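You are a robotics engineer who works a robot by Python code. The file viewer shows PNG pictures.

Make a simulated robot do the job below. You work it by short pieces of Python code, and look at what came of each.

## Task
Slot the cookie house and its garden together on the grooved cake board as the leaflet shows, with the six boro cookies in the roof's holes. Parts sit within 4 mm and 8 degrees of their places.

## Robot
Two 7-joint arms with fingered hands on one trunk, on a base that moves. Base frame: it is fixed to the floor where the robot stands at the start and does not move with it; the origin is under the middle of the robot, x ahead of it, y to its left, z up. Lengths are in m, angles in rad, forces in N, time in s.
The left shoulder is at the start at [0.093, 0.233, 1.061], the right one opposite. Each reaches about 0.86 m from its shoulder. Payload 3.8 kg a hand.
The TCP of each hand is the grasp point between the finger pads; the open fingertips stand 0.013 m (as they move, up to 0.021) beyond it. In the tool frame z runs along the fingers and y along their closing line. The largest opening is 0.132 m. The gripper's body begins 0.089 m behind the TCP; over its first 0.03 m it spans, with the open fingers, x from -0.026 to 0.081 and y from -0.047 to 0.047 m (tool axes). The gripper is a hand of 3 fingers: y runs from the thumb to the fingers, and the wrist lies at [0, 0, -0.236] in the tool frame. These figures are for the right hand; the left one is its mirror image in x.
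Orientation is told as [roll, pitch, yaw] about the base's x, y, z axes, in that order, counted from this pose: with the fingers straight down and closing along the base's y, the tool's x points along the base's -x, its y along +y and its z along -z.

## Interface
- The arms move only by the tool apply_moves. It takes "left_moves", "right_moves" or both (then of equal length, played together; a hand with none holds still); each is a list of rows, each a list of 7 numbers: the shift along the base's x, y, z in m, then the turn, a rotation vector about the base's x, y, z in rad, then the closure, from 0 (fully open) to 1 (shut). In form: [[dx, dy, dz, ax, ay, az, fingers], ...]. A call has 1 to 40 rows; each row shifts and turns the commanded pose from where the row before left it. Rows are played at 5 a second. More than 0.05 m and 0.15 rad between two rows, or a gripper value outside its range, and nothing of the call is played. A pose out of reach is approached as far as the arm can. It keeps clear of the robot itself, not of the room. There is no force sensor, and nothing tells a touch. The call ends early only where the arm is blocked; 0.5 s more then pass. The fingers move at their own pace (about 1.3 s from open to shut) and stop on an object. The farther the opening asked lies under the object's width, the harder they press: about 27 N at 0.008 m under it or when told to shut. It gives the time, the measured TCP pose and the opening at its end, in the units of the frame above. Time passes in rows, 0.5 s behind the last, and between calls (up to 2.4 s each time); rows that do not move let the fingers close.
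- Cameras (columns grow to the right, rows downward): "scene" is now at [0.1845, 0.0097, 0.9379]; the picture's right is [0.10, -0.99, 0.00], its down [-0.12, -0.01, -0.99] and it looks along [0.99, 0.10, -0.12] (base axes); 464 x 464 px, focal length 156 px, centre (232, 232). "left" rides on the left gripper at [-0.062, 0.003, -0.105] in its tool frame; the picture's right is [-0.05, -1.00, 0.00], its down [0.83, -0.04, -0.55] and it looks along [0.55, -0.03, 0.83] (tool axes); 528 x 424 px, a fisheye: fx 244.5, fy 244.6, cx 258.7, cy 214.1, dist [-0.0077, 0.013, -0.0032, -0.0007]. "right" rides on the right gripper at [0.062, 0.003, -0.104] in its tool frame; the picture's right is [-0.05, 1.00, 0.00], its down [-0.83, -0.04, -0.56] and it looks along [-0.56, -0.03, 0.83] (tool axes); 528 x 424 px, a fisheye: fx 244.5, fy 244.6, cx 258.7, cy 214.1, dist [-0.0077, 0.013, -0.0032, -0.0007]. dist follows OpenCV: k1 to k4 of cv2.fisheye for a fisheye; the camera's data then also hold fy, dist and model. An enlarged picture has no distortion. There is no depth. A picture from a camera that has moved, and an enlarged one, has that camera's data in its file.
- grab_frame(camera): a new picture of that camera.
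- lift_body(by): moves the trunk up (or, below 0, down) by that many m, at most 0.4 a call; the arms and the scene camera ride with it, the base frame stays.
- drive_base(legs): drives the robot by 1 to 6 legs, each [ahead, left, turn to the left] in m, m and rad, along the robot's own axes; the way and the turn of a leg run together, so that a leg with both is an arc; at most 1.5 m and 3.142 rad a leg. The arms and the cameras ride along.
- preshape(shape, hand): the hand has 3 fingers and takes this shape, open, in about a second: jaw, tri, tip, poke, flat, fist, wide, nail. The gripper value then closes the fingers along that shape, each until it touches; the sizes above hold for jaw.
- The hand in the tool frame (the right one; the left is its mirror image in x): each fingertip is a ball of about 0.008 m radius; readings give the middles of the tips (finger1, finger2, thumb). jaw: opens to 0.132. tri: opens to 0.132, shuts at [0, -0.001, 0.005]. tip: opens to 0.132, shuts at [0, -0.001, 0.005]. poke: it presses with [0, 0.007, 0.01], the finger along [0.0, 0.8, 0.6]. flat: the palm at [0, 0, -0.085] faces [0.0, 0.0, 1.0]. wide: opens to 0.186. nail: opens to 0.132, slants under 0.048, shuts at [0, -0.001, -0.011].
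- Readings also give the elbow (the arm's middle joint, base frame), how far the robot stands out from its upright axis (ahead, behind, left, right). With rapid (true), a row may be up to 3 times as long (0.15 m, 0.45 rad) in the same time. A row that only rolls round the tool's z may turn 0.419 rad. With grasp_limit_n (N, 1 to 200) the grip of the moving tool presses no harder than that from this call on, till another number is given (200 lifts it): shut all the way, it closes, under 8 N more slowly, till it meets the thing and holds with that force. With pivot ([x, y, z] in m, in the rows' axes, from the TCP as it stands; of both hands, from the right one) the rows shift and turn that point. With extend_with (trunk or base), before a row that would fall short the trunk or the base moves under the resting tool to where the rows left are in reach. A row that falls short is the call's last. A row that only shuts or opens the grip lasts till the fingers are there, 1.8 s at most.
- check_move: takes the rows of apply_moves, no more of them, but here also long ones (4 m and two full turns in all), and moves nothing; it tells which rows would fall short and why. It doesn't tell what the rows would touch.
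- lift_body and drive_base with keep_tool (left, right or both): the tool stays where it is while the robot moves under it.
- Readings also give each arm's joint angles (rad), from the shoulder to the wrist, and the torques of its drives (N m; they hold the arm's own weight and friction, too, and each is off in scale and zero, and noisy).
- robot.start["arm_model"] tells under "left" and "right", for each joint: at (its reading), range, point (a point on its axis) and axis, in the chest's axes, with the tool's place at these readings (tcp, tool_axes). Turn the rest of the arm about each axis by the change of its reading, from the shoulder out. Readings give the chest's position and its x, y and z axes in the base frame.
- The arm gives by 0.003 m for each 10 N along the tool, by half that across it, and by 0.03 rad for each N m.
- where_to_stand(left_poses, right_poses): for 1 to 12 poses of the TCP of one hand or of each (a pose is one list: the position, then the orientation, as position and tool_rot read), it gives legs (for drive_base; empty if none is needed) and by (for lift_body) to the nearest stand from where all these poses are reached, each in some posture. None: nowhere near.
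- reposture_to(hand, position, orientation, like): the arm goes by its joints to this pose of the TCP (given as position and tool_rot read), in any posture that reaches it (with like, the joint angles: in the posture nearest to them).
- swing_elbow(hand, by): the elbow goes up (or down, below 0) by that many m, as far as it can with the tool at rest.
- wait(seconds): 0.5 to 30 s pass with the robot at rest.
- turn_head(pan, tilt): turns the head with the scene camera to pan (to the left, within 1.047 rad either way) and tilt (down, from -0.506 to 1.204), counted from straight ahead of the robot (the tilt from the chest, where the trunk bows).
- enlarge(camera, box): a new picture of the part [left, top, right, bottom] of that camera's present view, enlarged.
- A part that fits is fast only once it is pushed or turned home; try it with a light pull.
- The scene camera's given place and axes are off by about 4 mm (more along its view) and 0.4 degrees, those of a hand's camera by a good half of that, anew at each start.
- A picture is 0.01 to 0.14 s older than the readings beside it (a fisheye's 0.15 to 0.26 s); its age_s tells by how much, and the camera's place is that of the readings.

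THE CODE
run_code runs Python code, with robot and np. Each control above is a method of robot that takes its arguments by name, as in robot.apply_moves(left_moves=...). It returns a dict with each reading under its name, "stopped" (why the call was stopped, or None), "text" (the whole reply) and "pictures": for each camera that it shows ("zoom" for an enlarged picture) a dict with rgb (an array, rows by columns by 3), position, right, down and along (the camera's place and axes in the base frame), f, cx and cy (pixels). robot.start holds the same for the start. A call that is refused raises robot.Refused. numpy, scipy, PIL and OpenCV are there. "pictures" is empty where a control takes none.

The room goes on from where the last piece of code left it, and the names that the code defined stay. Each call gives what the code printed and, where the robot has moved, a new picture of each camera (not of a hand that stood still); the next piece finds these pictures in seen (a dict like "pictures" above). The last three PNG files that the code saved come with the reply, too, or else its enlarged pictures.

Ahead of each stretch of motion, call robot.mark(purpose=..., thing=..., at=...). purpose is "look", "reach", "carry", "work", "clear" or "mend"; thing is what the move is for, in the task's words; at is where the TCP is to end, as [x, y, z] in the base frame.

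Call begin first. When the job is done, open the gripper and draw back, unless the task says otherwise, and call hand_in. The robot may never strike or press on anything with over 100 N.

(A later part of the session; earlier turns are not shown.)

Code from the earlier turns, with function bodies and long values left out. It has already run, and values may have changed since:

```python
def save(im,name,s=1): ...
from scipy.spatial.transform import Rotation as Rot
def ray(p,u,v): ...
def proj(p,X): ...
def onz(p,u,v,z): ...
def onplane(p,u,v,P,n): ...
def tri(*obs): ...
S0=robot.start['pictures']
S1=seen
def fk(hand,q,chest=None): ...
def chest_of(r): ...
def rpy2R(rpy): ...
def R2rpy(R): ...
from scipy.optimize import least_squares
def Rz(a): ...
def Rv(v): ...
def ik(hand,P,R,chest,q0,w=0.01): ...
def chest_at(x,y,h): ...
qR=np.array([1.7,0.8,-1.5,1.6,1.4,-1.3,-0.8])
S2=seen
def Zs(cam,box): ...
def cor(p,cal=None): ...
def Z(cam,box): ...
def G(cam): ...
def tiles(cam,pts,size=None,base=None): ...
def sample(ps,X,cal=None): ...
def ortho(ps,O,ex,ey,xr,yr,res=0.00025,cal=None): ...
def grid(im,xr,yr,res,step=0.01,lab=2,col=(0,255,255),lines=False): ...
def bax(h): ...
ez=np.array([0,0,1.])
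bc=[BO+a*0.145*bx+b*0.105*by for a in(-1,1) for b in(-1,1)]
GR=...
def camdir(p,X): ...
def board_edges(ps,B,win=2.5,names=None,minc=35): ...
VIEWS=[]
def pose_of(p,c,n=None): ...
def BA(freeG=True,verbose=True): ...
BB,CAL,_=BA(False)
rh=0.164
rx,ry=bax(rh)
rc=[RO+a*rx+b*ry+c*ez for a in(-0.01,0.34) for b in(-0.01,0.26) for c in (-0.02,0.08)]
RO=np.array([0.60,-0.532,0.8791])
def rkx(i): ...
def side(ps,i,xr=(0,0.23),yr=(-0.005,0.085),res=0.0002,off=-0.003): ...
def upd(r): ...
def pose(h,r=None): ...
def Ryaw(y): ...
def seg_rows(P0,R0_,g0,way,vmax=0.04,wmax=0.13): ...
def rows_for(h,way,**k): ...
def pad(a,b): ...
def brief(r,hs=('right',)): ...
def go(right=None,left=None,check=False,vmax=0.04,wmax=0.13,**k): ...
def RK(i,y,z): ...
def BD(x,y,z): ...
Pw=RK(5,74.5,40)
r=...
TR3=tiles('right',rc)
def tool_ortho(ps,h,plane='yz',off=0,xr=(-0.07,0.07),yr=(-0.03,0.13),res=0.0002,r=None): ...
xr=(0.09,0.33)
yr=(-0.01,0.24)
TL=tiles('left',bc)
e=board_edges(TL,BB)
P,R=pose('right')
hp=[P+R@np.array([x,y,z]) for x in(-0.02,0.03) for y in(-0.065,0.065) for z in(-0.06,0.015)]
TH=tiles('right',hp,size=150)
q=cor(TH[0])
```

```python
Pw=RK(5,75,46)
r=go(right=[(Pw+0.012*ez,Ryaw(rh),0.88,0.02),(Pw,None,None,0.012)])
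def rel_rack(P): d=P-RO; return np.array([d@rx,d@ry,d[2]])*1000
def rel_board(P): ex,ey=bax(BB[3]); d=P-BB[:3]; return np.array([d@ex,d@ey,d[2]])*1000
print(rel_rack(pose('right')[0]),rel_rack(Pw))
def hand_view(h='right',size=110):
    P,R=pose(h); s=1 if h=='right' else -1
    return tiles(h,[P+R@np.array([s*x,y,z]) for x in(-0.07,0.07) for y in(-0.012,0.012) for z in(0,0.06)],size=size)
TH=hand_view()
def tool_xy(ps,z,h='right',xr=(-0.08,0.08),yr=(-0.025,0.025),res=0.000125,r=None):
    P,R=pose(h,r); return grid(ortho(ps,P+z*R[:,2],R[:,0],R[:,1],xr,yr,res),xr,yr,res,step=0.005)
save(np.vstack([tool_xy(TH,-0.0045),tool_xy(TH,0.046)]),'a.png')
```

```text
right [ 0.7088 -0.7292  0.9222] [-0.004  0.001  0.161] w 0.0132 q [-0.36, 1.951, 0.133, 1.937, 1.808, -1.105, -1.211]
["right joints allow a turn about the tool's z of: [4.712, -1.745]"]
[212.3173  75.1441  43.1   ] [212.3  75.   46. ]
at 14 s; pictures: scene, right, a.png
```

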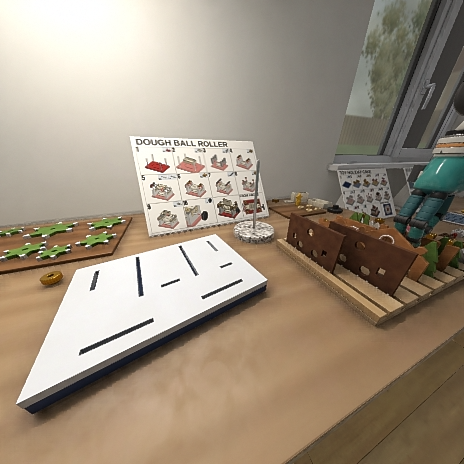

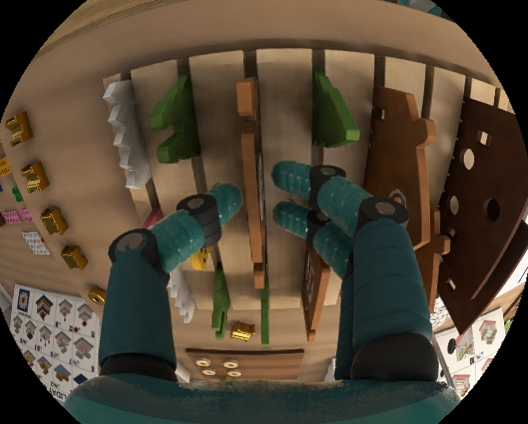

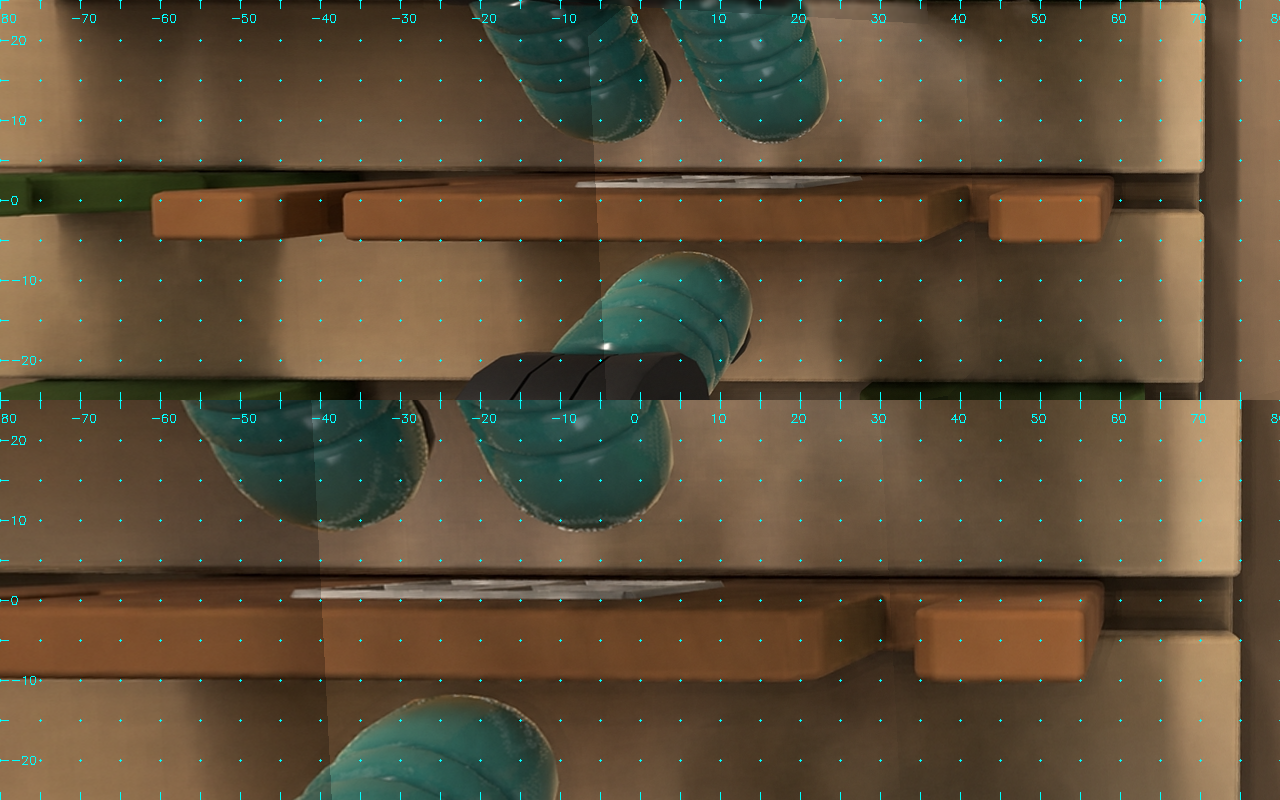

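```python
g=robot.grab_frame(camera='right'); print(g['text'], list(g.keys()))
p=g['pictures']['right']; print(p['position'],seen['right']['position'],TH[0]['position'],p['along'],seen['right']['along'])
print(r['text'])
P,R=pose('right'); print(R.T@(p['position']-P),R.T@p['along'],R.T@p['right'])
TH=hand_view()
xr=(0.19,0.235);yr=(0.0,0.15)
ims=[grid(ortho(TH,RO+z*ez,rx,ry,xr,yr,0.000125),xr,yr,0.000125,step=0.005) for z in (0,0.0505)]
save(np.hstack(ims),'a.png')
```

```text
taken ['stopped', 'text', 'taken', 'pictures']
[ 0.6472 -0.7357  1.0274] [ 0.6472 -0.7357  1.0274] [ 0.6472 -0.7357  1.0274] [ 0.5519  0.0584 -0.8319] [ 0.5519  0.0584 -0.8319]
time_s: 13.4
left_position: [0.5704, -0.0513, 1.0389]
left_tool_rot: [0.0, 0.003, 2.227]
left_width: 0.1318
left_shape: jaw
left_fingertips: [[-0.0122, 0.0738, 0.0047], [0.0121, 0.0748, 0.005], [-0.0001, -0.075, 0.0038]]
left_joint angles: [1.962, 1.41, -1.566, 2.347, -1.234, 1.374, 1.74]
left_joint torques: [11.98, 2.3, 3.09, -3.27, 0.08, 0.14, -0.03]
left_elbow: [0.4072, 0.1939, 1.3261]
right_position: [0.7088, -0.7292, 0.9222]
right_tool_rot: [-0.004, 0.001, 0.161]
right_width: 0.0132
right_shape: jaw
right_fingertips: [[0.0126, 0.0149, 0.0061], [-0.0118, 0.0152, 0.0062], [-0.0001, -0.0164, 0.0032]]
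right_joint angles: [-0.36, 1.951, 0.133, 1.937, 1.808, -1.105, -1.211]
right_joint torques: [7.32, 9.89, 5.33, -0.93, -0.15, 0.01, 0.16]
right_elbow: [0.4635, -0.8378, 1.2897]
right joints allow a turn about the tool's z of: [4.712, -1.745]
trunk travel left (down, up): [-0.48, 0.002]
robot x, y, heading: [0.3057, -0.3131, 0.202]
stands out: [0.392, 0.28, 0.551, 0.616]
chest position: [0.2896, -0.3147, 1.1822]
chest axes: [[0.9716, 0.1969, -0.1316], [-0.1986, 0.9801, 0.0001], [0.129, 0.026, 0.9913]]
head pan, tilt: [-0.401, 0.45]
[ 0.062   0.003  -0.1052] [-0.555  -0.0275  0.8315] [-0.0511  0.9987 -0.0011]
at 14 s; pictures: a.png
```

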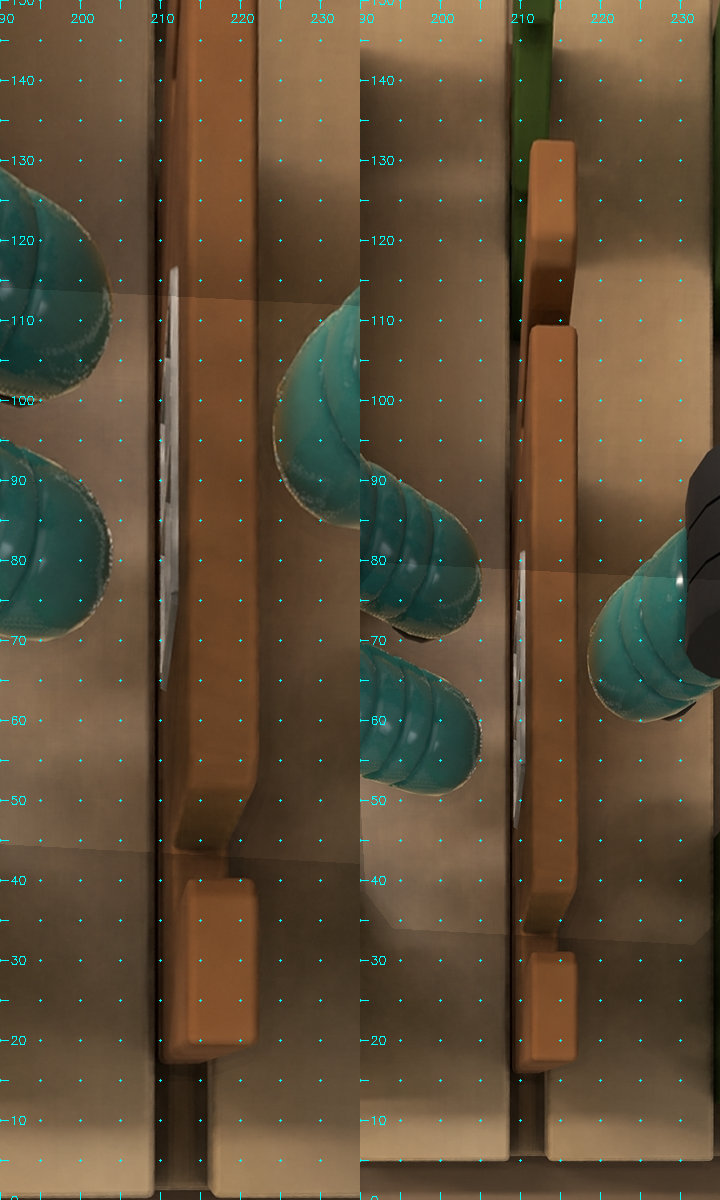

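```python
def cam_in_tool(p,P,rpy):
    R=rpy2R(rpy); A=np.stack([p['right'],p['down'],p['along']],1); return R.T@(p['position']-np.array(P))*1000, Rot.from_matrix(R.T@A).as_rotvec()*1000
for p,P,o in [(S0['right'],[0.3453,-0.2726,1.0707],[0,0,0.001]),(S1['right'],[0.3447,-0.271,1.2013],[0,-0.004,0]),(S2['right'],[0.698,-0.5096,1.2011],[0,-0.003,0.199]),(TR3[0],[0.7076,-0.7309,0.9699],[0.005,0,0.167]),(TH[0],[0.7088,-0.7292,0.9222],[-0.004,0.001,0.161])]: print(*cam_in_tool(p,P,o))
for p,P,o in [(S0['left'],[0.5029,0.0609,1.0707],[-0.001,0.001,0]),(S1['left'],[0.5042,0.0606,1.2011],[-0.003,-0.002,0]),(S2['left'],[0.7868,-0.1528,1.2021],[-0.002,-0.001,0.203]),(TL[0],[0.5702,-0.0509,1.0387],[0.001,0.003,2.228])]: print(*cam_in_tool(p,P,o))
TR4=tiles('right',rc,size=110)
xr=(-0.02,0.33);yr=(-0.01,0.24)
save(grid(ortho(TR4,RO,rx,ry,xr,yr,0.00025),xr,yr,0.00025),'a.png')
save(grid(ortho(TR3,RO,rx,ry,xr,yr,0.00025),xr,yr,0.00025),'b.png')
```

```text
[  62.4959    4.1625 -104.    ] [-451.4527 -478.086  1572.263 ]
[  61.8839    3.6    -104.1484] [-451.7961 -477.2572 1571.182 ]
[  63.1095    2.1806 -103.7898] [-453.4932 -477.121  1570.3447]
[  60.5593    3.4239 -103.3842] [-451.1653 -478.446  1568.9051]
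[  61.9505    3.0383 -105.1511] [-453.5596 -475.6177 1570.5697]
[ -63.1949    1.4948 -105.1648] [ -451.424    475.1292 -1571.3866]
[ -61.6063    2.5908 -103.0852] [ -453.6067   475.2059 -1574.3551]
[ -61.1506    2.2337 -104.5436] [ -451.4959   474.7963 -1569.5692]
[ -61.4209    4.0006 -106.1808] [ -449.7246   478.6699 -1571.5804]
at 14 s; pictures: a.png, b.png
```

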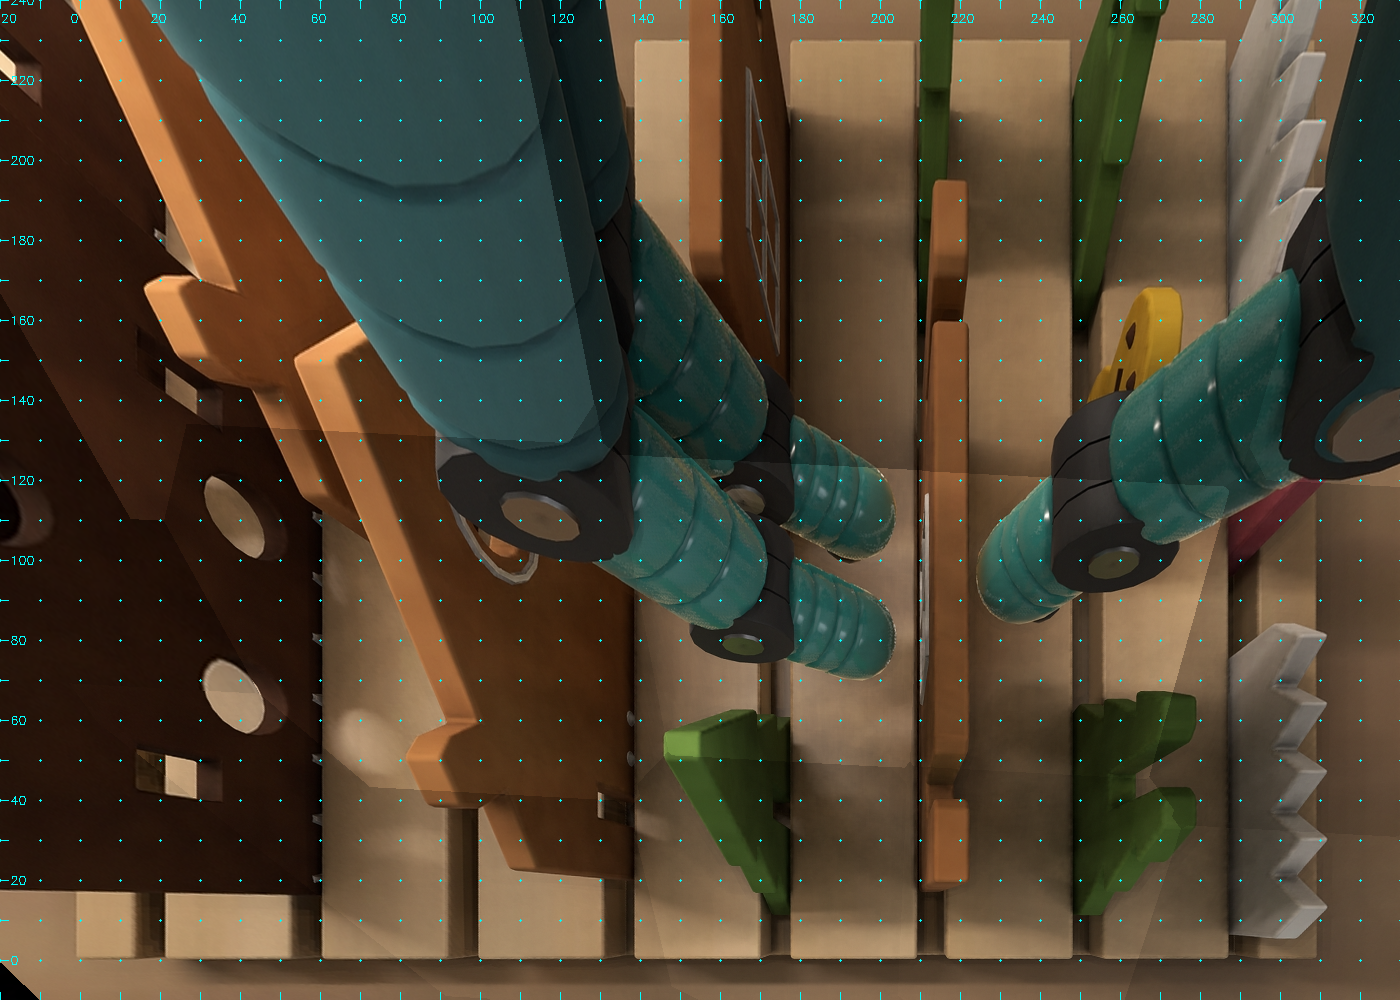

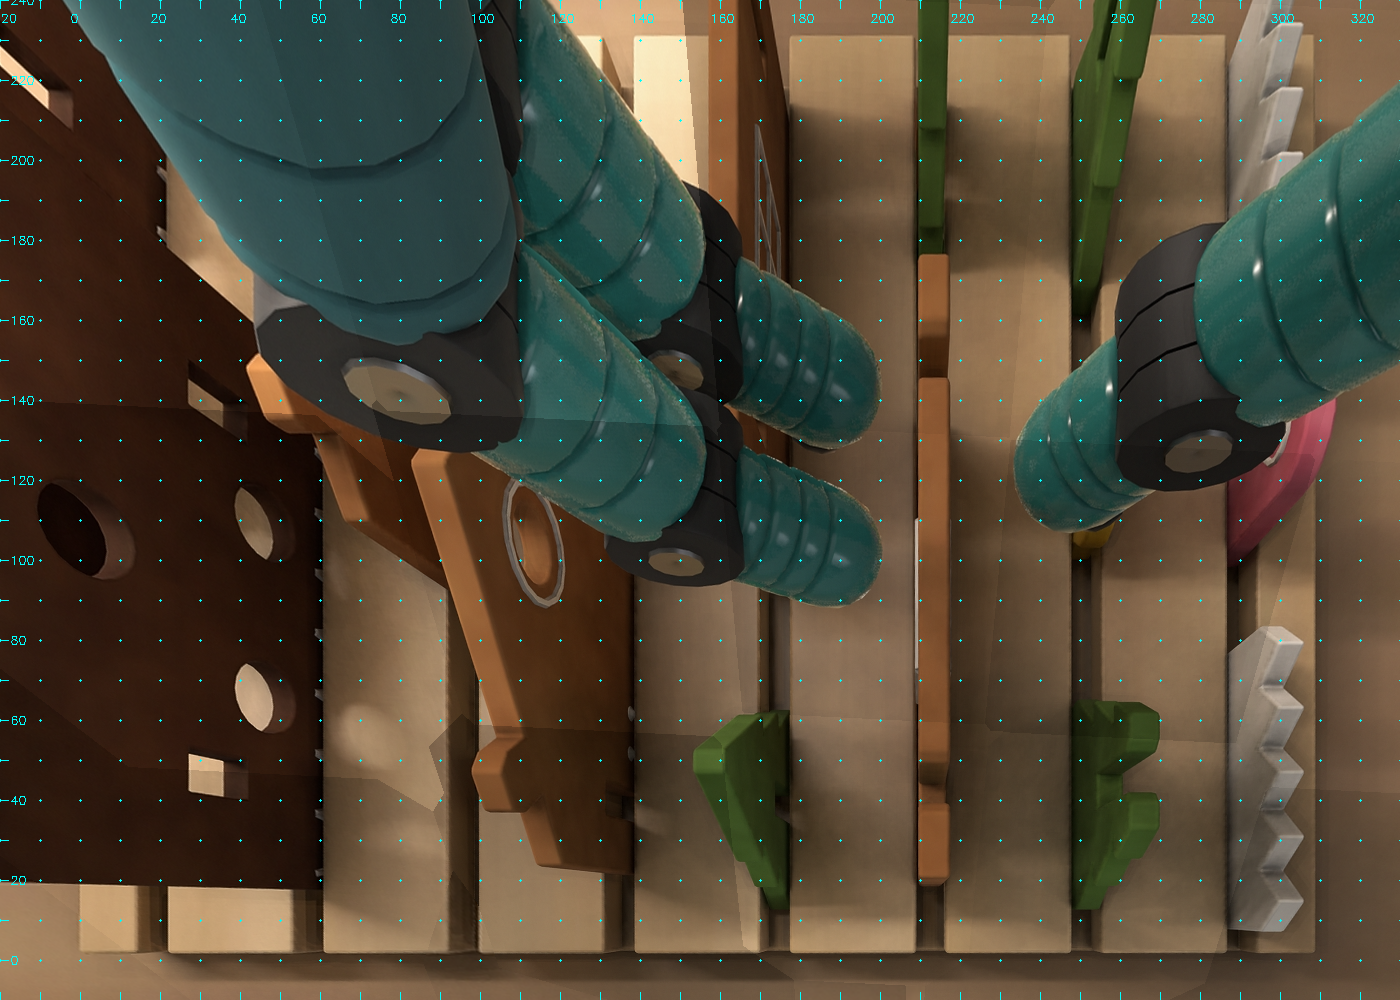

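```python
MOUNT={'right':(np.array([62.0,3.2,-104.1])/1000,Rv(np.array([-452.3,-477.3,1570.7])/1000)),
       'left':(np.array([-62.0,2.8,-104.5])/1000,Rv(np.array([-451.6,476.0,-1571.7])/1000))}
def fixpose(p,P=None,rpy=None):
    c=p['cam']
    if c=='scene': return p
    if P is None: P,R=pose(c)
    else: P,R=np.array(P),rpy2R(rpy)
    t,M=MOUNT[c]; o=P+R@t; A=R@M
    A0=np.stack([p['right'],p['down'],p['along']],1); dv=Rot.from_matrix(A0@A.T).as_rotvec()
    if np.linalg.norm(o-p['position'])>0.0035: print('camera pose differs from reading',c,(o-p['position'])*1000); return p
    p['position']=o; p['right'],p['down'],p['along']=(Rv(0.4*dv)@A).T
    return p
def Z(cam,box):
    p=dict(robot.enlarge(camera=cam, box=[int(round(b)) for b in box])['pictures']['zoom']); p['cam']=cam; return fixpose(p)
def G(cam):
    p=dict(robot.grab_frame(camera=cam)['pictures'][cam]); p['cam']=cam; return fixpose(p)
fixpose(VIEWS[0]['p'],[0.78695,-0.15295,1.2019],[-0.002,-0.001,0.203]); fixpose(VIEWS[1]['p'],[0.6982,-0.5097,1.20095],[0,-0.003,0.199]); fixpose(VIEWS[3]['p'],[0.5703,-0.0511,1.0388],[0.0005,0.003,2.2275])
_=BA(False)
robot.mark(purpose='carry',thing='first side wall of the cookie house',at=list(BD(-43,30,43)))
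P,R=pose('right')
r=go(right=[(None,None,1.0),(None,None,1.0)])
print(r['right_fingertips'])
P,R=pose('right')
r=go(right=[(P+0.016*ez,None,None,0.008),(P+0.09*ez,None,None,0.03),(P+0.125*ez-0.04*rx,None,None),(BD(0,30,150),Ryaw(BB[3]),None,0.048),(BD(-43,30,115),None,None,0.035),(BD(-43,30,68),None,None,0.018)])
print(rel_board(pose('right')[0]),r['right_fingertips'])
```

```text
B [ 0.7347 -0.2454  0.8848  0.3495]
scene [ 3.8835  0.2215  3.6884 -0.341  -5.5699 -1.99  ]
left [ 1.9739  2.5476 -1.3903 -3.7365 -1.5324 -0.0328]
right [-1.2337 -1.8072  1.2833  2.6891 -2.2433 -2.4387]
rms [0.091, 0.087, 0.027, 0.122]
N [[-0.0149 -0.1798  0.405  -0.1574  0.911  -1.8083]
 [-0.0203 -0.0276  0.0122  0.1342 -0.1148 -0.1235]
 [ 0.0145  0.001   0.0084 -0.0067 -0.0956 -0.0383]
 [ 0.0445  0.2287 -0.4458 -0.0163 -1.0586  1.8005]]
sd [0.3127 0.344  1.3744 1.9957 0.4565 1.2532 0.7548 0.7243 1.9275 1.1093 0.5039 0.81   1.1603 0.6629 1.3223 1.7728 0.4196 0.9825 1.2357 0.8605 1.3311 1.7424]
right [ 0.709  -0.7287  0.9223] [-0.004 -0.001  0.161] w 0.0025 q [-0.36, 1.95, 0.134, 1.937, 1.806, -1.107, -1.21]
["right joints allow a turn about the tool's z of: [4.712, -1.745]"]
[[0.0115, 0.0068, 0.0053], [-0.0121, 0.008, 0.0052], [-0.0003, -0.0091, 0.0031]]
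right [ 0.7365 -0.4295  1.0425] [0.    0.001 0.265] w 0.0029 q [-1.152, 2.557, 1.482, 1.843, 1.948, -1.403, -0.646]
['right hand out of reach, approached as far as the arm can: row 13 (row 13: joint 1, 2 at its end (1 is at the shoulder); short by 0.012 m and 0.0 rad)', "right joints allow a turn about the tool's z of: [3.665, -2.269]"]
[174.8239 -61.5159 157.3744] [[0.0115, 0.0068, 0.0053], [-0.0121, 0.008, 0.0052], [-0.0003, -0.0091, 0.0031]]
at 18 s; pictures: scene, right
```

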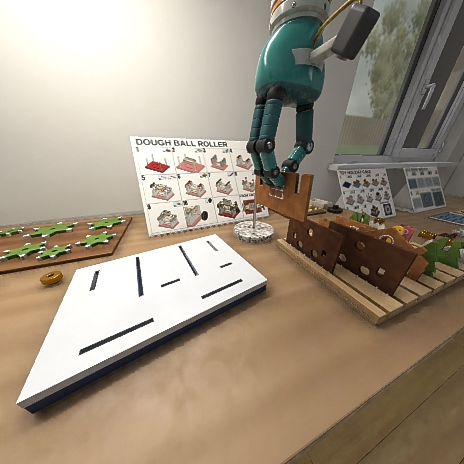

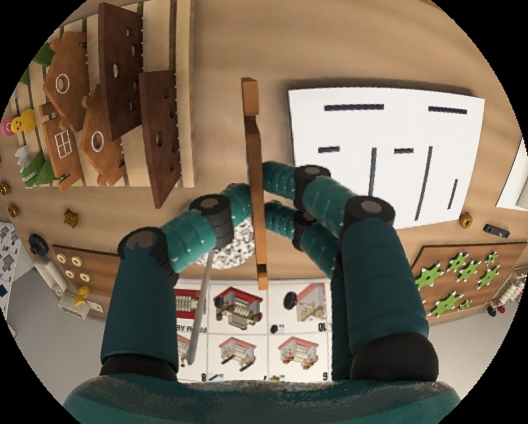

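```python
ch=chest_of(r); q0=np.array(r['right_joint angles']); print(r['right_elbow'])
for tgt in [BD(-20,20,170),BD(100,-30,200)]:
    q1,e,er,m=ik('right',tgt,Ryaw(BB[3]),ch,qR); print(q1,e,m)
    for s in np.linspace(0,1,11):
        P,R,pts=fk('right',q0+s*(q1-q0),ch); print(round(s,1),P,R[:,2],pts[3])
```

```text
[0.6025, -0.6953, 1.3188]
[ 1.9818  0.6283 -1.4921  1.4954  1.9263 -1.4752 -0.4726] 7.734066342659342e-07 0.5319626850894446
0.0 [ 0.7358 -0.4293  1.0437] [ 0.0003  0.0008 -1.    ] [ 0.6008 -0.6937  1.3187]
0.1 [ 0.7813 -0.5288  1.1014] [ 0.1494 -0.0492 -0.9876] [ 0.5466 -0.7394  1.3531]
0.2 [ 0.7947 -0.6193  1.1392] [ 0.2356 -0.0206 -0.9716] [ 0.4947 -0.7859  1.3491]
0.3 [ 0.7942 -0.6806  1.139 ] [ 0.275   0.0865 -0.9576] [ 0.4622 -0.8247  1.3116]
0.4 [ 0.7994 -0.694   1.1068] [ 0.2699  0.2508 -0.9297] [ 0.4606 -0.8465  1.2545]
0.5 [ 0.8156 -0.6515  1.0656] [ 0.2078  0.4263 -0.8804] [ 0.4923 -0.844   1.197 ]
0.6 [ 0.8315 -0.5614  1.038 ] [ 0.0845  0.5525 -0.8292] [ 0.549  -0.8136  1.1581]
0.7 [ 0.83   -0.447   1.0318] [-0.0694  0.5757 -0.8147] [ 0.6144 -0.7571  1.1511]
0.8 [ 0.8048 -0.3383  1.0385] [-0.1833  0.4729 -0.8618] [ 0.6686 -0.681   1.1795]
0.9 [ 0.7689 -0.2591  1.0461] [-0.1748  0.2631 -0.9488] [ 0.6945 -0.5952  1.237 ]
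1.0 [ 0.7469 -0.2186  1.0551] [ 0.0001  0.     -1.    ] [ 0.6821 -0.5101  1.3096]
[ 1.9994  1.0325 -1.5088  1.829   1.9748 -1.49   -0.5407] 8.622820692698254e-07 0.5171263086597764
0.0 [ 0.7358 -0.4293  1.0437] [ 0.0003  0.0008 -1.    ] [ 0.6008 -0.6937  1.3187]
0.1 [ 0.7696 -0.5136  1.0936] [ 0.1322 -0.0754 -0.9884] [ 0.5531 -0.7287  1.3569]
0.2 [ 0.7797 -0.5898  1.1312] [ 0.2075 -0.08   -0.975 ] [ 0.5051 -0.7674  1.3643]
0.3 [ 0.7768 -0.6442  1.142 ] [ 0.2409 -0.0134 -0.9705] [ 0.4702 -0.8035  1.3436]
0.4 [ 0.7747 -0.6643  1.1272] [ 0.2407  0.1089 -0.9645] [ 0.4585 -0.8302  1.304 ]
0.5 [ 0.7798 -0.6443  1.1006] [ 0.2028  0.2528 -0.946 ] [ 0.474  -0.8412  1.2594]
0.6 [ 0.7873 -0.5886  1.078 ] [ 0.1237  0.3709 -0.9204] [ 0.5129 -0.8323  1.2247]
0.7 [ 0.7875 -0.5122  1.0679] [ 0.019   0.4175 -0.9085] [ 0.5649 -0.8031  1.2121]
0.8 [ 0.7749 -0.4355  1.0686] [-0.0693  0.3655 -0.9282] [ 0.6155 -0.7564  1.2278]
0.9 [ 0.7548 -0.3773  1.0744] [-0.0873  0.2166 -0.9723] [ 0.65   -0.698   1.2709]
1.0 [ 0.7407 -0.3484  1.0851] [ 0.0001  0.     -1.    ] [ 0.6567 -0.6353  1.3338]
at 18 s; pictures: none, as the robot has not moved
```

```python
rod=np.array([0.905,-0.457])
for tgt in [[0.70,-0.30,1.09],[0.68,-0.34,1.09],[0.70,-0.36,1.12],[0.68,-0.30,1.07],[0.66,-0.38,1.08]]:
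    q1,e,er,m=ik('right',np.array(tgt),Ryaw(BB[3]),ch,qR)
    dr=9;zm=9;dh=9
    for s in np.linspace(0,1,41):
        P,R,pts=fk('right',q0+s*(q1-q0),ch)
        for c in [[-0.06,0,0.055],[0.06,0,0.055],[-0.06,0,0],[0.06,0,0],[0.09,0,-0.11]]:
            X=P+R@np.array(c); dr=min(dr,np.hypot(np.linalg.norm(X[:2]-rod),max(0,X[2]-1.07))); zm=min(zm,X[2]); dh=min(dh,np.linalg.norm(X-S2['scene']['position']))
    print(tgt,np.round(q1,2),'rod',round(dr,3),'zmin',round(zm,3),'head',round(dh,3))
```

```text
[0.7, -0.3, 1.09] [ 2.04  0.91 -1.47  1.86  2.   -1.48 -0.38] rod 0.066 zmin 0.989 head 0.143
[0.68, -0.34, 1.09] [ 2.03  1.05 -1.46  2.02  2.01 -1.47 -0.35] rod 0.085 zmin 0.989 head 0.133
[0.7, -0.36, 1.12] [ 2.08  1.11 -1.47  1.95  2.06 -1.53 -0.47] rod 0.085 zmin 0.989 head 0.158
[0.68, -0.3, 1.07] [ 2.01  0.91 -1.47  1.95  1.96 -1.44 -0.3 ] rod 0.075 zmin 0.989 head 0.122
[0.66, -0.38, 1.08] [ 2.01  1.18 -1.45  2.17  2.   -1.45 -0.34] rod 0.088 zmin 0.989 head 0.136
at 18 s; pictures: none, as the robot has not moved
```

```python
tgt=np.array([0.69,-0.33,1.10]); q1,e,er,m=ik('right',tgt,Ryaw(BB[3]),ch,qR)
robot.mark(purpose='carry',thing='first side wall of the cookie house',at=list(BD(-43,30,43)))
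r=upd(robot.reposture_to(hand='right',position=[float(x) for x in tgt],orientation=[0,0,float(BB[3])],like=[float(x) for x in q1])); brief(r); print(r['text'][:200])
if r['right_joint angles'][0]>1 and r['right_width']>0.001:
    r=go(right=[(BD(-43,30,120),Ryaw(BB[3]),None,0.04),(BD(-43,30,68),None,None,0.018)])
    print(rel_board(pose('right')[0]),r['right_fingertips'],r['right_elbow'])
```

```text
Traceback (most recent call last):
  File "code26", line 3, in <module>
    r=upd(robot.reposture_to(hand='right',position=[float(x) for x in tgt],orientation=[0,0,float(BB[3])],like=[float(x) for x in q1])); brief(r); print(r['text'][:200])
          ~~~~~~~~~~~~~~~~~~^^^^^^^^^^^^^^^^^^^^^^^^^^^^^^^^^^^^^^^^^^^^^^^^^^^^^^^^^^^^^^^^^^^^^^^^^^^^^^^^^^^^^^^^^^^^^^^^^^^^^^^^^^
Refused: it found no way there; nothing moved
at 18 s; pictures: scene
```

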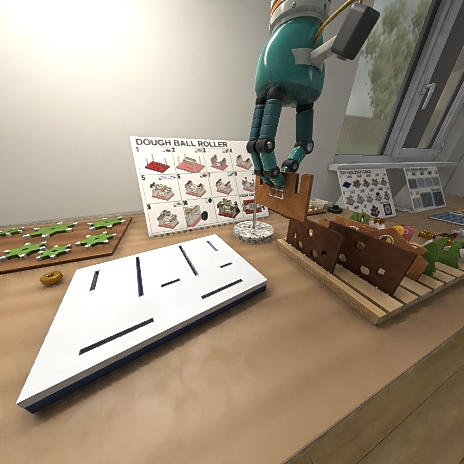

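```python
def segd(X,A,B):
    t=np.clip((X-A)@(B-A)/((B-A)@(B-A)),0,1); return np.linalg.norm(X-A-t*(B-A))
P0=pose('right')[0]
for tgt in [[0.70,-0.45,1.10],[0.72,-0.5,1.09],[0.72,-0.55,1.09],[0.72,-0.60,1.09],[0.70,-0.52,1.12]]:
  for seed in (qR,np.array([1.3,1.4,-1.0,2,1.9,-1.5,-0.7])):
    q1,e,er,m=ik('right',np.array(tgt),Ryaw(0.265),ch,seed)
    dr=9;zm=9;dv=0
    for s in np.linspace(0,1,41):
        P,R,pts=fk('right',q0+s*(q1-q0),ch); dv=max(dv,segd(P,P0,np.array(tgt)))
        for c in [[-0.06,0,0.055],[0.06,0,0.055],[-0.06,0,0],[0.06,0,0],[0.09,0,-0.11]]:
            X=P+R@np.array(c); dr=min(dr,np.hypot(np.linalg.norm(X[:2]-rod),max(0,X[2]-1.07))); zm=min(zm,X[2])
    print(tgt,np.round(q1,2),'rod',round(dr,3),'zmin',round(zm,3),'dev',round(dv,3))
```

```text
[0.7, -0.45, 1.1] [ 2.    1.38 -1.48  2.1   2.01 -1.53 -0.52] rod 0.089 zmin 0.989 dev 0.205
[0.7, -0.45, 1.1] [ 2.    1.38 -1.48  2.1   2.01 -1.53 -0.52] rod 0.089 zmin 0.989 dev 0.205
[0.72, -0.5, 1.09] [ 1.93  1.5  -1.49  2.08  1.97 -1.55 -0.67] rod 0.088 zmin 0.989 dev 0.171
[0.72, -0.5, 1.09] [ 1.93  1.5  -1.49  2.08  1.97 -1.55 -0.67] rod 0.088 zmin 0.989 dev 0.171
[0.72, -0.55, 1.09] [ 1.87  1.64 -1.45  2.08  1.96 -1.58 -0.8 ] rod 0.089 zmin 0.989 dev 0.135
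[0.72, -0.55, 1.09] [ 1.87  1.64 -1.45  2.08  1.96 -1.58 -0.8 ] rod 0.089 zmin 0.989 dev 0.135
[0.72, -0.6, 1.09] [ 1.77  1.76 -1.37  2.06  1.94 -1.62 -0.94] rod 0.09 zmin 0.989 dev 0.106
[0.72, -0.6, 1.09] [ 1.77  1.76 -1.37  2.06  1.94 -1.62 -0.94] rod 0.09 zmin 0.989 dev 0.106
[0.7, -0.52, 1.12] [ 1.99  1.59 -1.46  2.11  2.04 -1.62 -0.69] rod 0.09 zmin 0.989 dev 0.145
[0.7, -0.52, 1.12] [ 1.99  1.59 -1.46  2.11  2.04 -1.62 -0.69] rod 0.09 zmin 0.989 dev 0.145
at 18 s; pictures: none, as the robot has not moved
```

```python
tgt=np.array([0.71,-0.51,1.10]); q1,e,er,m=ik('right',tgt,Ryaw(0.265),ch,qR)
robot.mark(purpose='mend',thing='arm posture, holding the first side wall',at=list(tgt))
r=upd(robot.reposture_to(hand='right',position=[float(x) for x in tgt],orientation=[0,0,0.265],like=[float(x) for x in q1])); brief(r); print(r['text'][:200])
if r['right_joint angles'][0]>1 and r['right_width']>0.001:
    robot.mark(purpose='carry',thing='first side wall of the cookie house',at=list(BD(-43,30,43)))
    r=go(right=[(BD(-20,25,145),Ryaw(BB[3]),None,0.045),(BD(-43,30,105),None,None,0.03),(BD(-43,30,68),None,None,0.018)])
    print(rel_board(pose('right')[0]),r['right_fingertips'],r['right_elbow'])
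```

```text
Traceback (most recent call last):
  File "code28", line 3, in <module>
    r=upd(robot.reposture_to(hand='right',position=[float(x) for x in tgt],orientation=[0,0,0.265],like=[float(x) for x in q1])); brief(r); print(r['text'][:200])
          ~~~~~~~~~~~~~~~~~~^^^^^^^^^^^^^^^^^^^^^^^^^^^^^^^^^^^^^^^^^^^^^^^^^^^^^^^^^^^^^^^^^^^^^^^^^^^^^^^^^^^^^^^^^^^^^^^^^^^
Refused: it found no way there; nothing moved
at 18 s; pictures: scene
```

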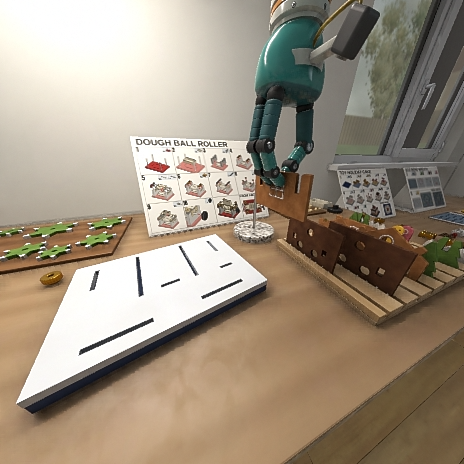

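```python
done=False
for tgt in [[0.72,-0.48,1.06],[0.72,-0.55,1.06],[0.72,-0.55,1.12],[0.72,-0.60,1.07],[0.72,-0.65,1.07]]:
    tgt=np.array(tgt); q1,e,er,m=ik('right',tgt,Ryaw(0.265),ch,qR)
    for like in (q1,np.array([1.0,1.55,-0.7,2.1,1.8,-1.6,-0.8])):
        try:
            robot.mark(purpose='mend',thing='arm posture, holding the first side wall',at=list(tgt))
            r=upd(robot.reposture_to(hand='right',position=[float(x) for x in tgt],orientation=[0,0,0.265],like=[float(x) for x in like])); brief(r); done=True; break
        except robot.Refused as ex_: print(tgt,ex_)
    if done: break
```

```text
[ 0.72 -0.48  1.06] it found no way there; nothing moved
[ 0.72 -0.48  1.06] it found no way there; nothing moved
[ 0.72 -0.55  1.06] it found no way there; nothing moved
[ 0.72 -0.55  1.06] it found no way there; nothing moved
[ 0.72 -0.55  1.12] it found no way there; nothing moved
[ 0.72 -0.55  1.12] it found no way there; nothing moved
[ 0.72 -0.6   1.07] it found no way there; nothing moved
[ 0.72 -0.6   1.07] it found no way there; nothing moved
[ 0.72 -0.65  1.07] it found no way there; nothing moved
[ 0.72 -0.65  1.07] it found no way there; nothing moved
at 18 s; pictures: scene
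```

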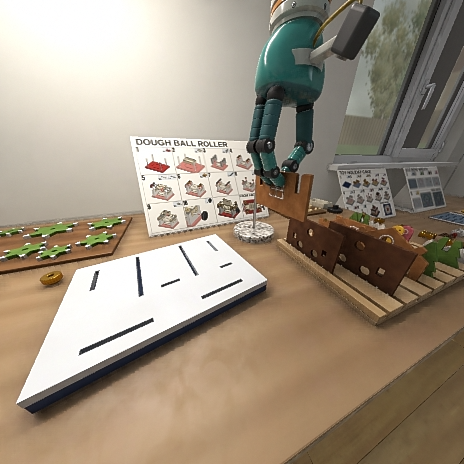

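```python
robot.mark(purpose='mend',thing='arm posture, holding the first side wall',at=[0.71,-0.70,1.035])
r=go(right=[([0.71,-0.70,1.035],Ryaw(0.265),None,0.045)]); print(r['right_elbow'])
r=upd(robot.swing_elbow(hand='right',by=float(1.18-r['right_elbow'][2]))); brief(r); print(r['right_elbow'])
go(right=[(BD(-20,25,140),Ryaw(BB[3]),None,0.045),(BD(-43,30,105),None,None,0.03),(BD(-43,30,68),None,None,0.018)],check=True)
```

```text
right [ 0.7105 -0.6985  1.0345] [0.    0.    0.265] w 0.0029 q [-0.792, 1.887, 0.953, 1.918, 1.868, -1.487, -1.244]
["right joints allow a turn about the tool's z of: [4.189, -1.745]"]
[0.4469, -0.8414, 1.2867]
right [ 0.7106 -0.6989  1.0345] [-0.002  0.     0.265] w 0.0029 q [0.169, 1.567, 0.29, 1.983, 1.689, -1.852, -1.159]
[0.4712, -0.8541, 1.1831]
every row is in reach
right fingertips at the last pose, as now bent (base frame): [[0.734, -0.19, 0.948], [0.757, -0.181, 0.949], [0.751, -0.201, 0.95]]
at 22 s; pictures: scene, right
```

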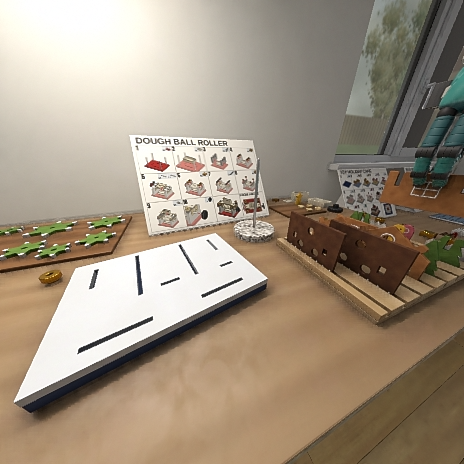

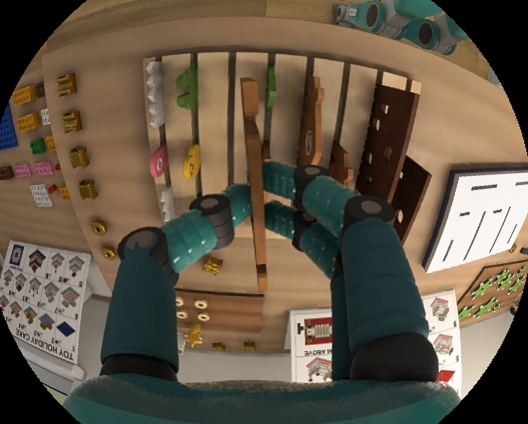

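```python
robot.mark(purpose='carry',thing='first side wall of the cookie house',at=list(BD(-43,30,43)))
r=go(right=[(BD(-20,25,140),Ryaw(BB[3]),None,0.045),(BD(-43,30,105),None,None,0.03),(BD(-43,30,68),None,None,0.018)])
print(rel_board(pose('right')[0]),r['right_fingertips'],r['right_elbow'],r['chest position'])
```

```text
right [ 0.7473 -0.1918  0.9529] [ 0.004 -0.006  0.35 ] w 0.0029 q [1.593, 0.44, -1.201, 1.438, 1.492, -1.616, -0.414]
["right joints allow a turn about the tool's z of: [3.491, -2.443]"]
[-45.0224  29.5088  67.7744] [[0.0115, 0.0068, 0.0053], [-0.0119, 0.0068, 0.0043], [-0.0003, -0.0091, 0.0031]] [0.6986, -0.4875, 1.1759] [0.289, -0.3159, 1.183]
at 26 s; pictures: scene, right
```

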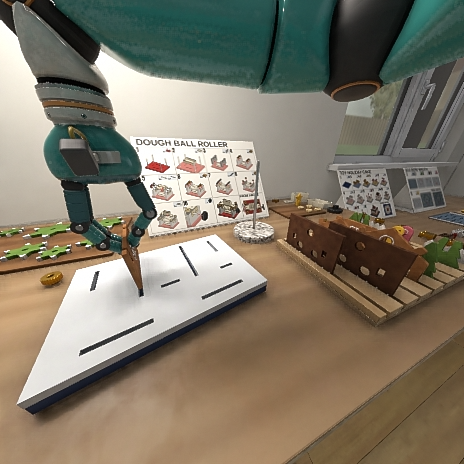

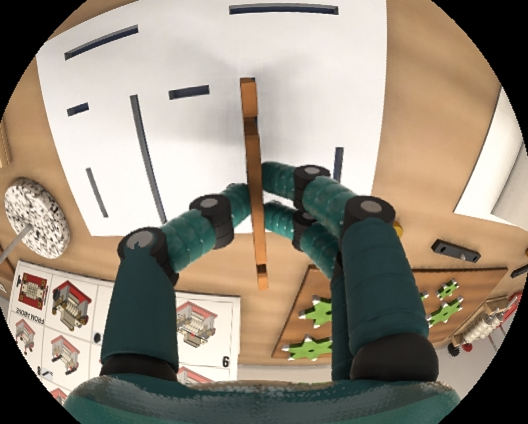

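```python
def Bframe():
    ex,ey=bax(BB[3]); return BB[:3].copy(),np.stack([ex,ey,ez],1)
def pnp(ps,verbose=True):
    """returns copies of the tiles whose pose is refined on the board's edges"""
    c=ps[0]['cam']; ps=[dict(p) for p in ps]
    sg_=np.r_[[0.002]*3,[0.006]*3]; tot=np.zeros(6); A_raw=np.stack([ps[0]['right'],ps[0]['down'],ps[0]['along']],1); o_raw=ps[0]['position'].copy()
    raw=dict(ps[0]); allE=None
    for win in (4.0,2.2):
        E=board_edges(ps,BB,win=win)
        if len(E)<12: print('few edges',c,len(E)); return ps
        D0=np.array([e[3] for e in E]); ax=np.array([e[1] for e in E]); tg=np.array([GR[e[0]][e[1]]+e[2]*GR[e[0]][2+e[1]] for e in E]); O,M=Bframe()
        def f(n,rep=False):
            o,A=pose_of(raw,CAL[c],n); D=D0@A.T; X=(o+D*((O[2]-o[2])/D[:,2:3])-O)@M*1000
            rr=X[np.arange(len(ax)),ax]-tg
            return rr if rep else np.r_[rr/0.12,n/sg_]
        s=least_squares(f,tot,loss='cauchy',f_scale=1.5,x_scale=0.001); tot=s.x
        o,A=pose_of(raw,CAL[c],tot); A2=A@Rv(CAL[c][3:]).T
        for p in ps: p['position']=o-A2@CAL[c][:3]; p['right'],p['down'],p['along']=A2.T
    rr=f(tot,True)
    if verbose: print(c,'pnp n',len(E),'mad',round(np.median(np.abs(rr))*1.48,3),'corr',np.round(tot*1000,1))
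    ps[0]['E']=[e for e,x in zip(E,rr) if abs(x)<0.4]; ps[0]['raw']={k:v for k,v in raw.items() if k!='rgb'}
    return ps
def bview(c,extra=(),size=None):
    return pnp(tiles(c,bc+[BD(*e) for e in extra],size=size))
def bortho(ps,plane,at,xr,yr,res=0.1,step=5,lab=2,col=(0,255,255)):
    O,M=Bframe(); k={'x':(1,2,0),'y':(0,2,1),'z':(0,1,2)}[plane]
    xr=(xr[0]/1000,xr[1]/1000); yr=(yr[0]/1000,yr[1]/1000)
    return grid(ortho(ps,O+M[:,k[2]]*at/1000,M[:,k[0]],M[:,k[1]],xr,yr,res/1000),xr,yr,res/1000,step=step/1000,lab=lab,col=col)
V={c:bview(c,[(-43,-30,70),(-43,90,70)]) for c in ['scene','right','left']}
save(np.hstack([bortho(V['scene'],'y',-28.5,(-65,-20),(-8,80),0.1)]),'a.png')
save(bortho(V['left'],'x',-48,(-40,100),(-8,85),0.15),'b.png')
save(np.vstack([np.rot90(bortho(V['right'],'z',z,(-60,-28),(-45,100),0.125)) for z in (0,75)]),'c.png')
```

```text
scene pnp n 145 mad 0.025 corr [-0.1 -0.   0.   0.   0.1 -0.1]
right pnp n 112 mad 0.042 corr [ 0.5 -0.4 -1.3  1.6 -1.3 -0.3]
left pnp n 128 mad 0.093 corr [-1.4 -0.6 -2.5  0.1 -3.4  0.1]
at 26 s; pictures: a.png, b.png, c.png
```

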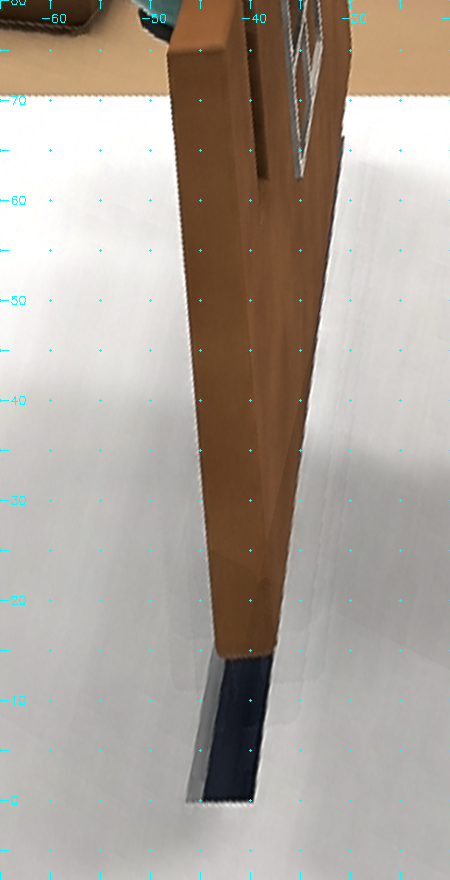

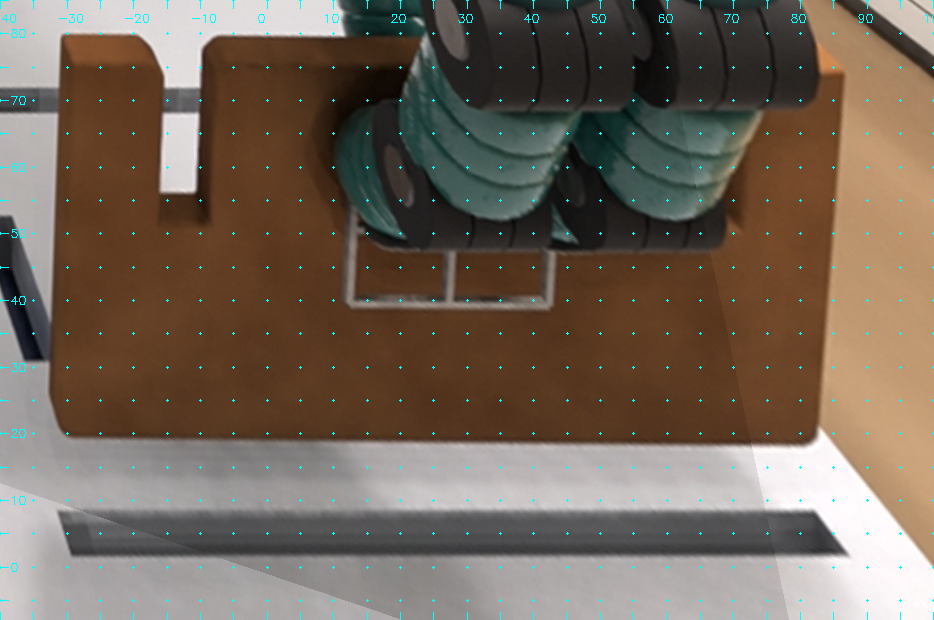

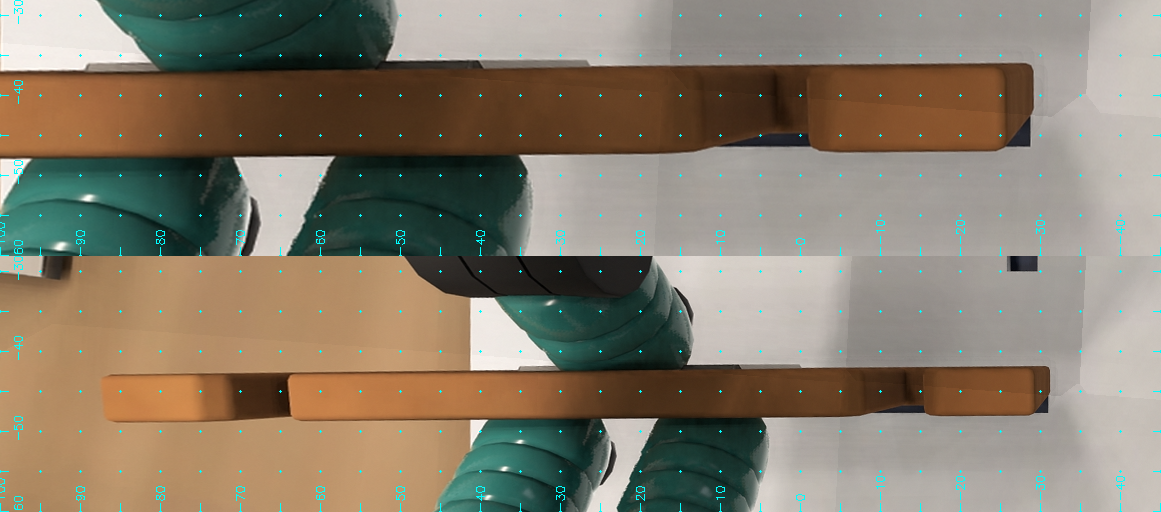

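```python
from matplotlib.path import Path as MPath
```

```text
Traceback (most recent call last):
  File "code33", line 1, in <module>
    from matplotlib.path import Path as MPath
ModuleNotFoundError: No module named 'matplotlib'
at 26 s; pictures: none, as the robot has not moved
```

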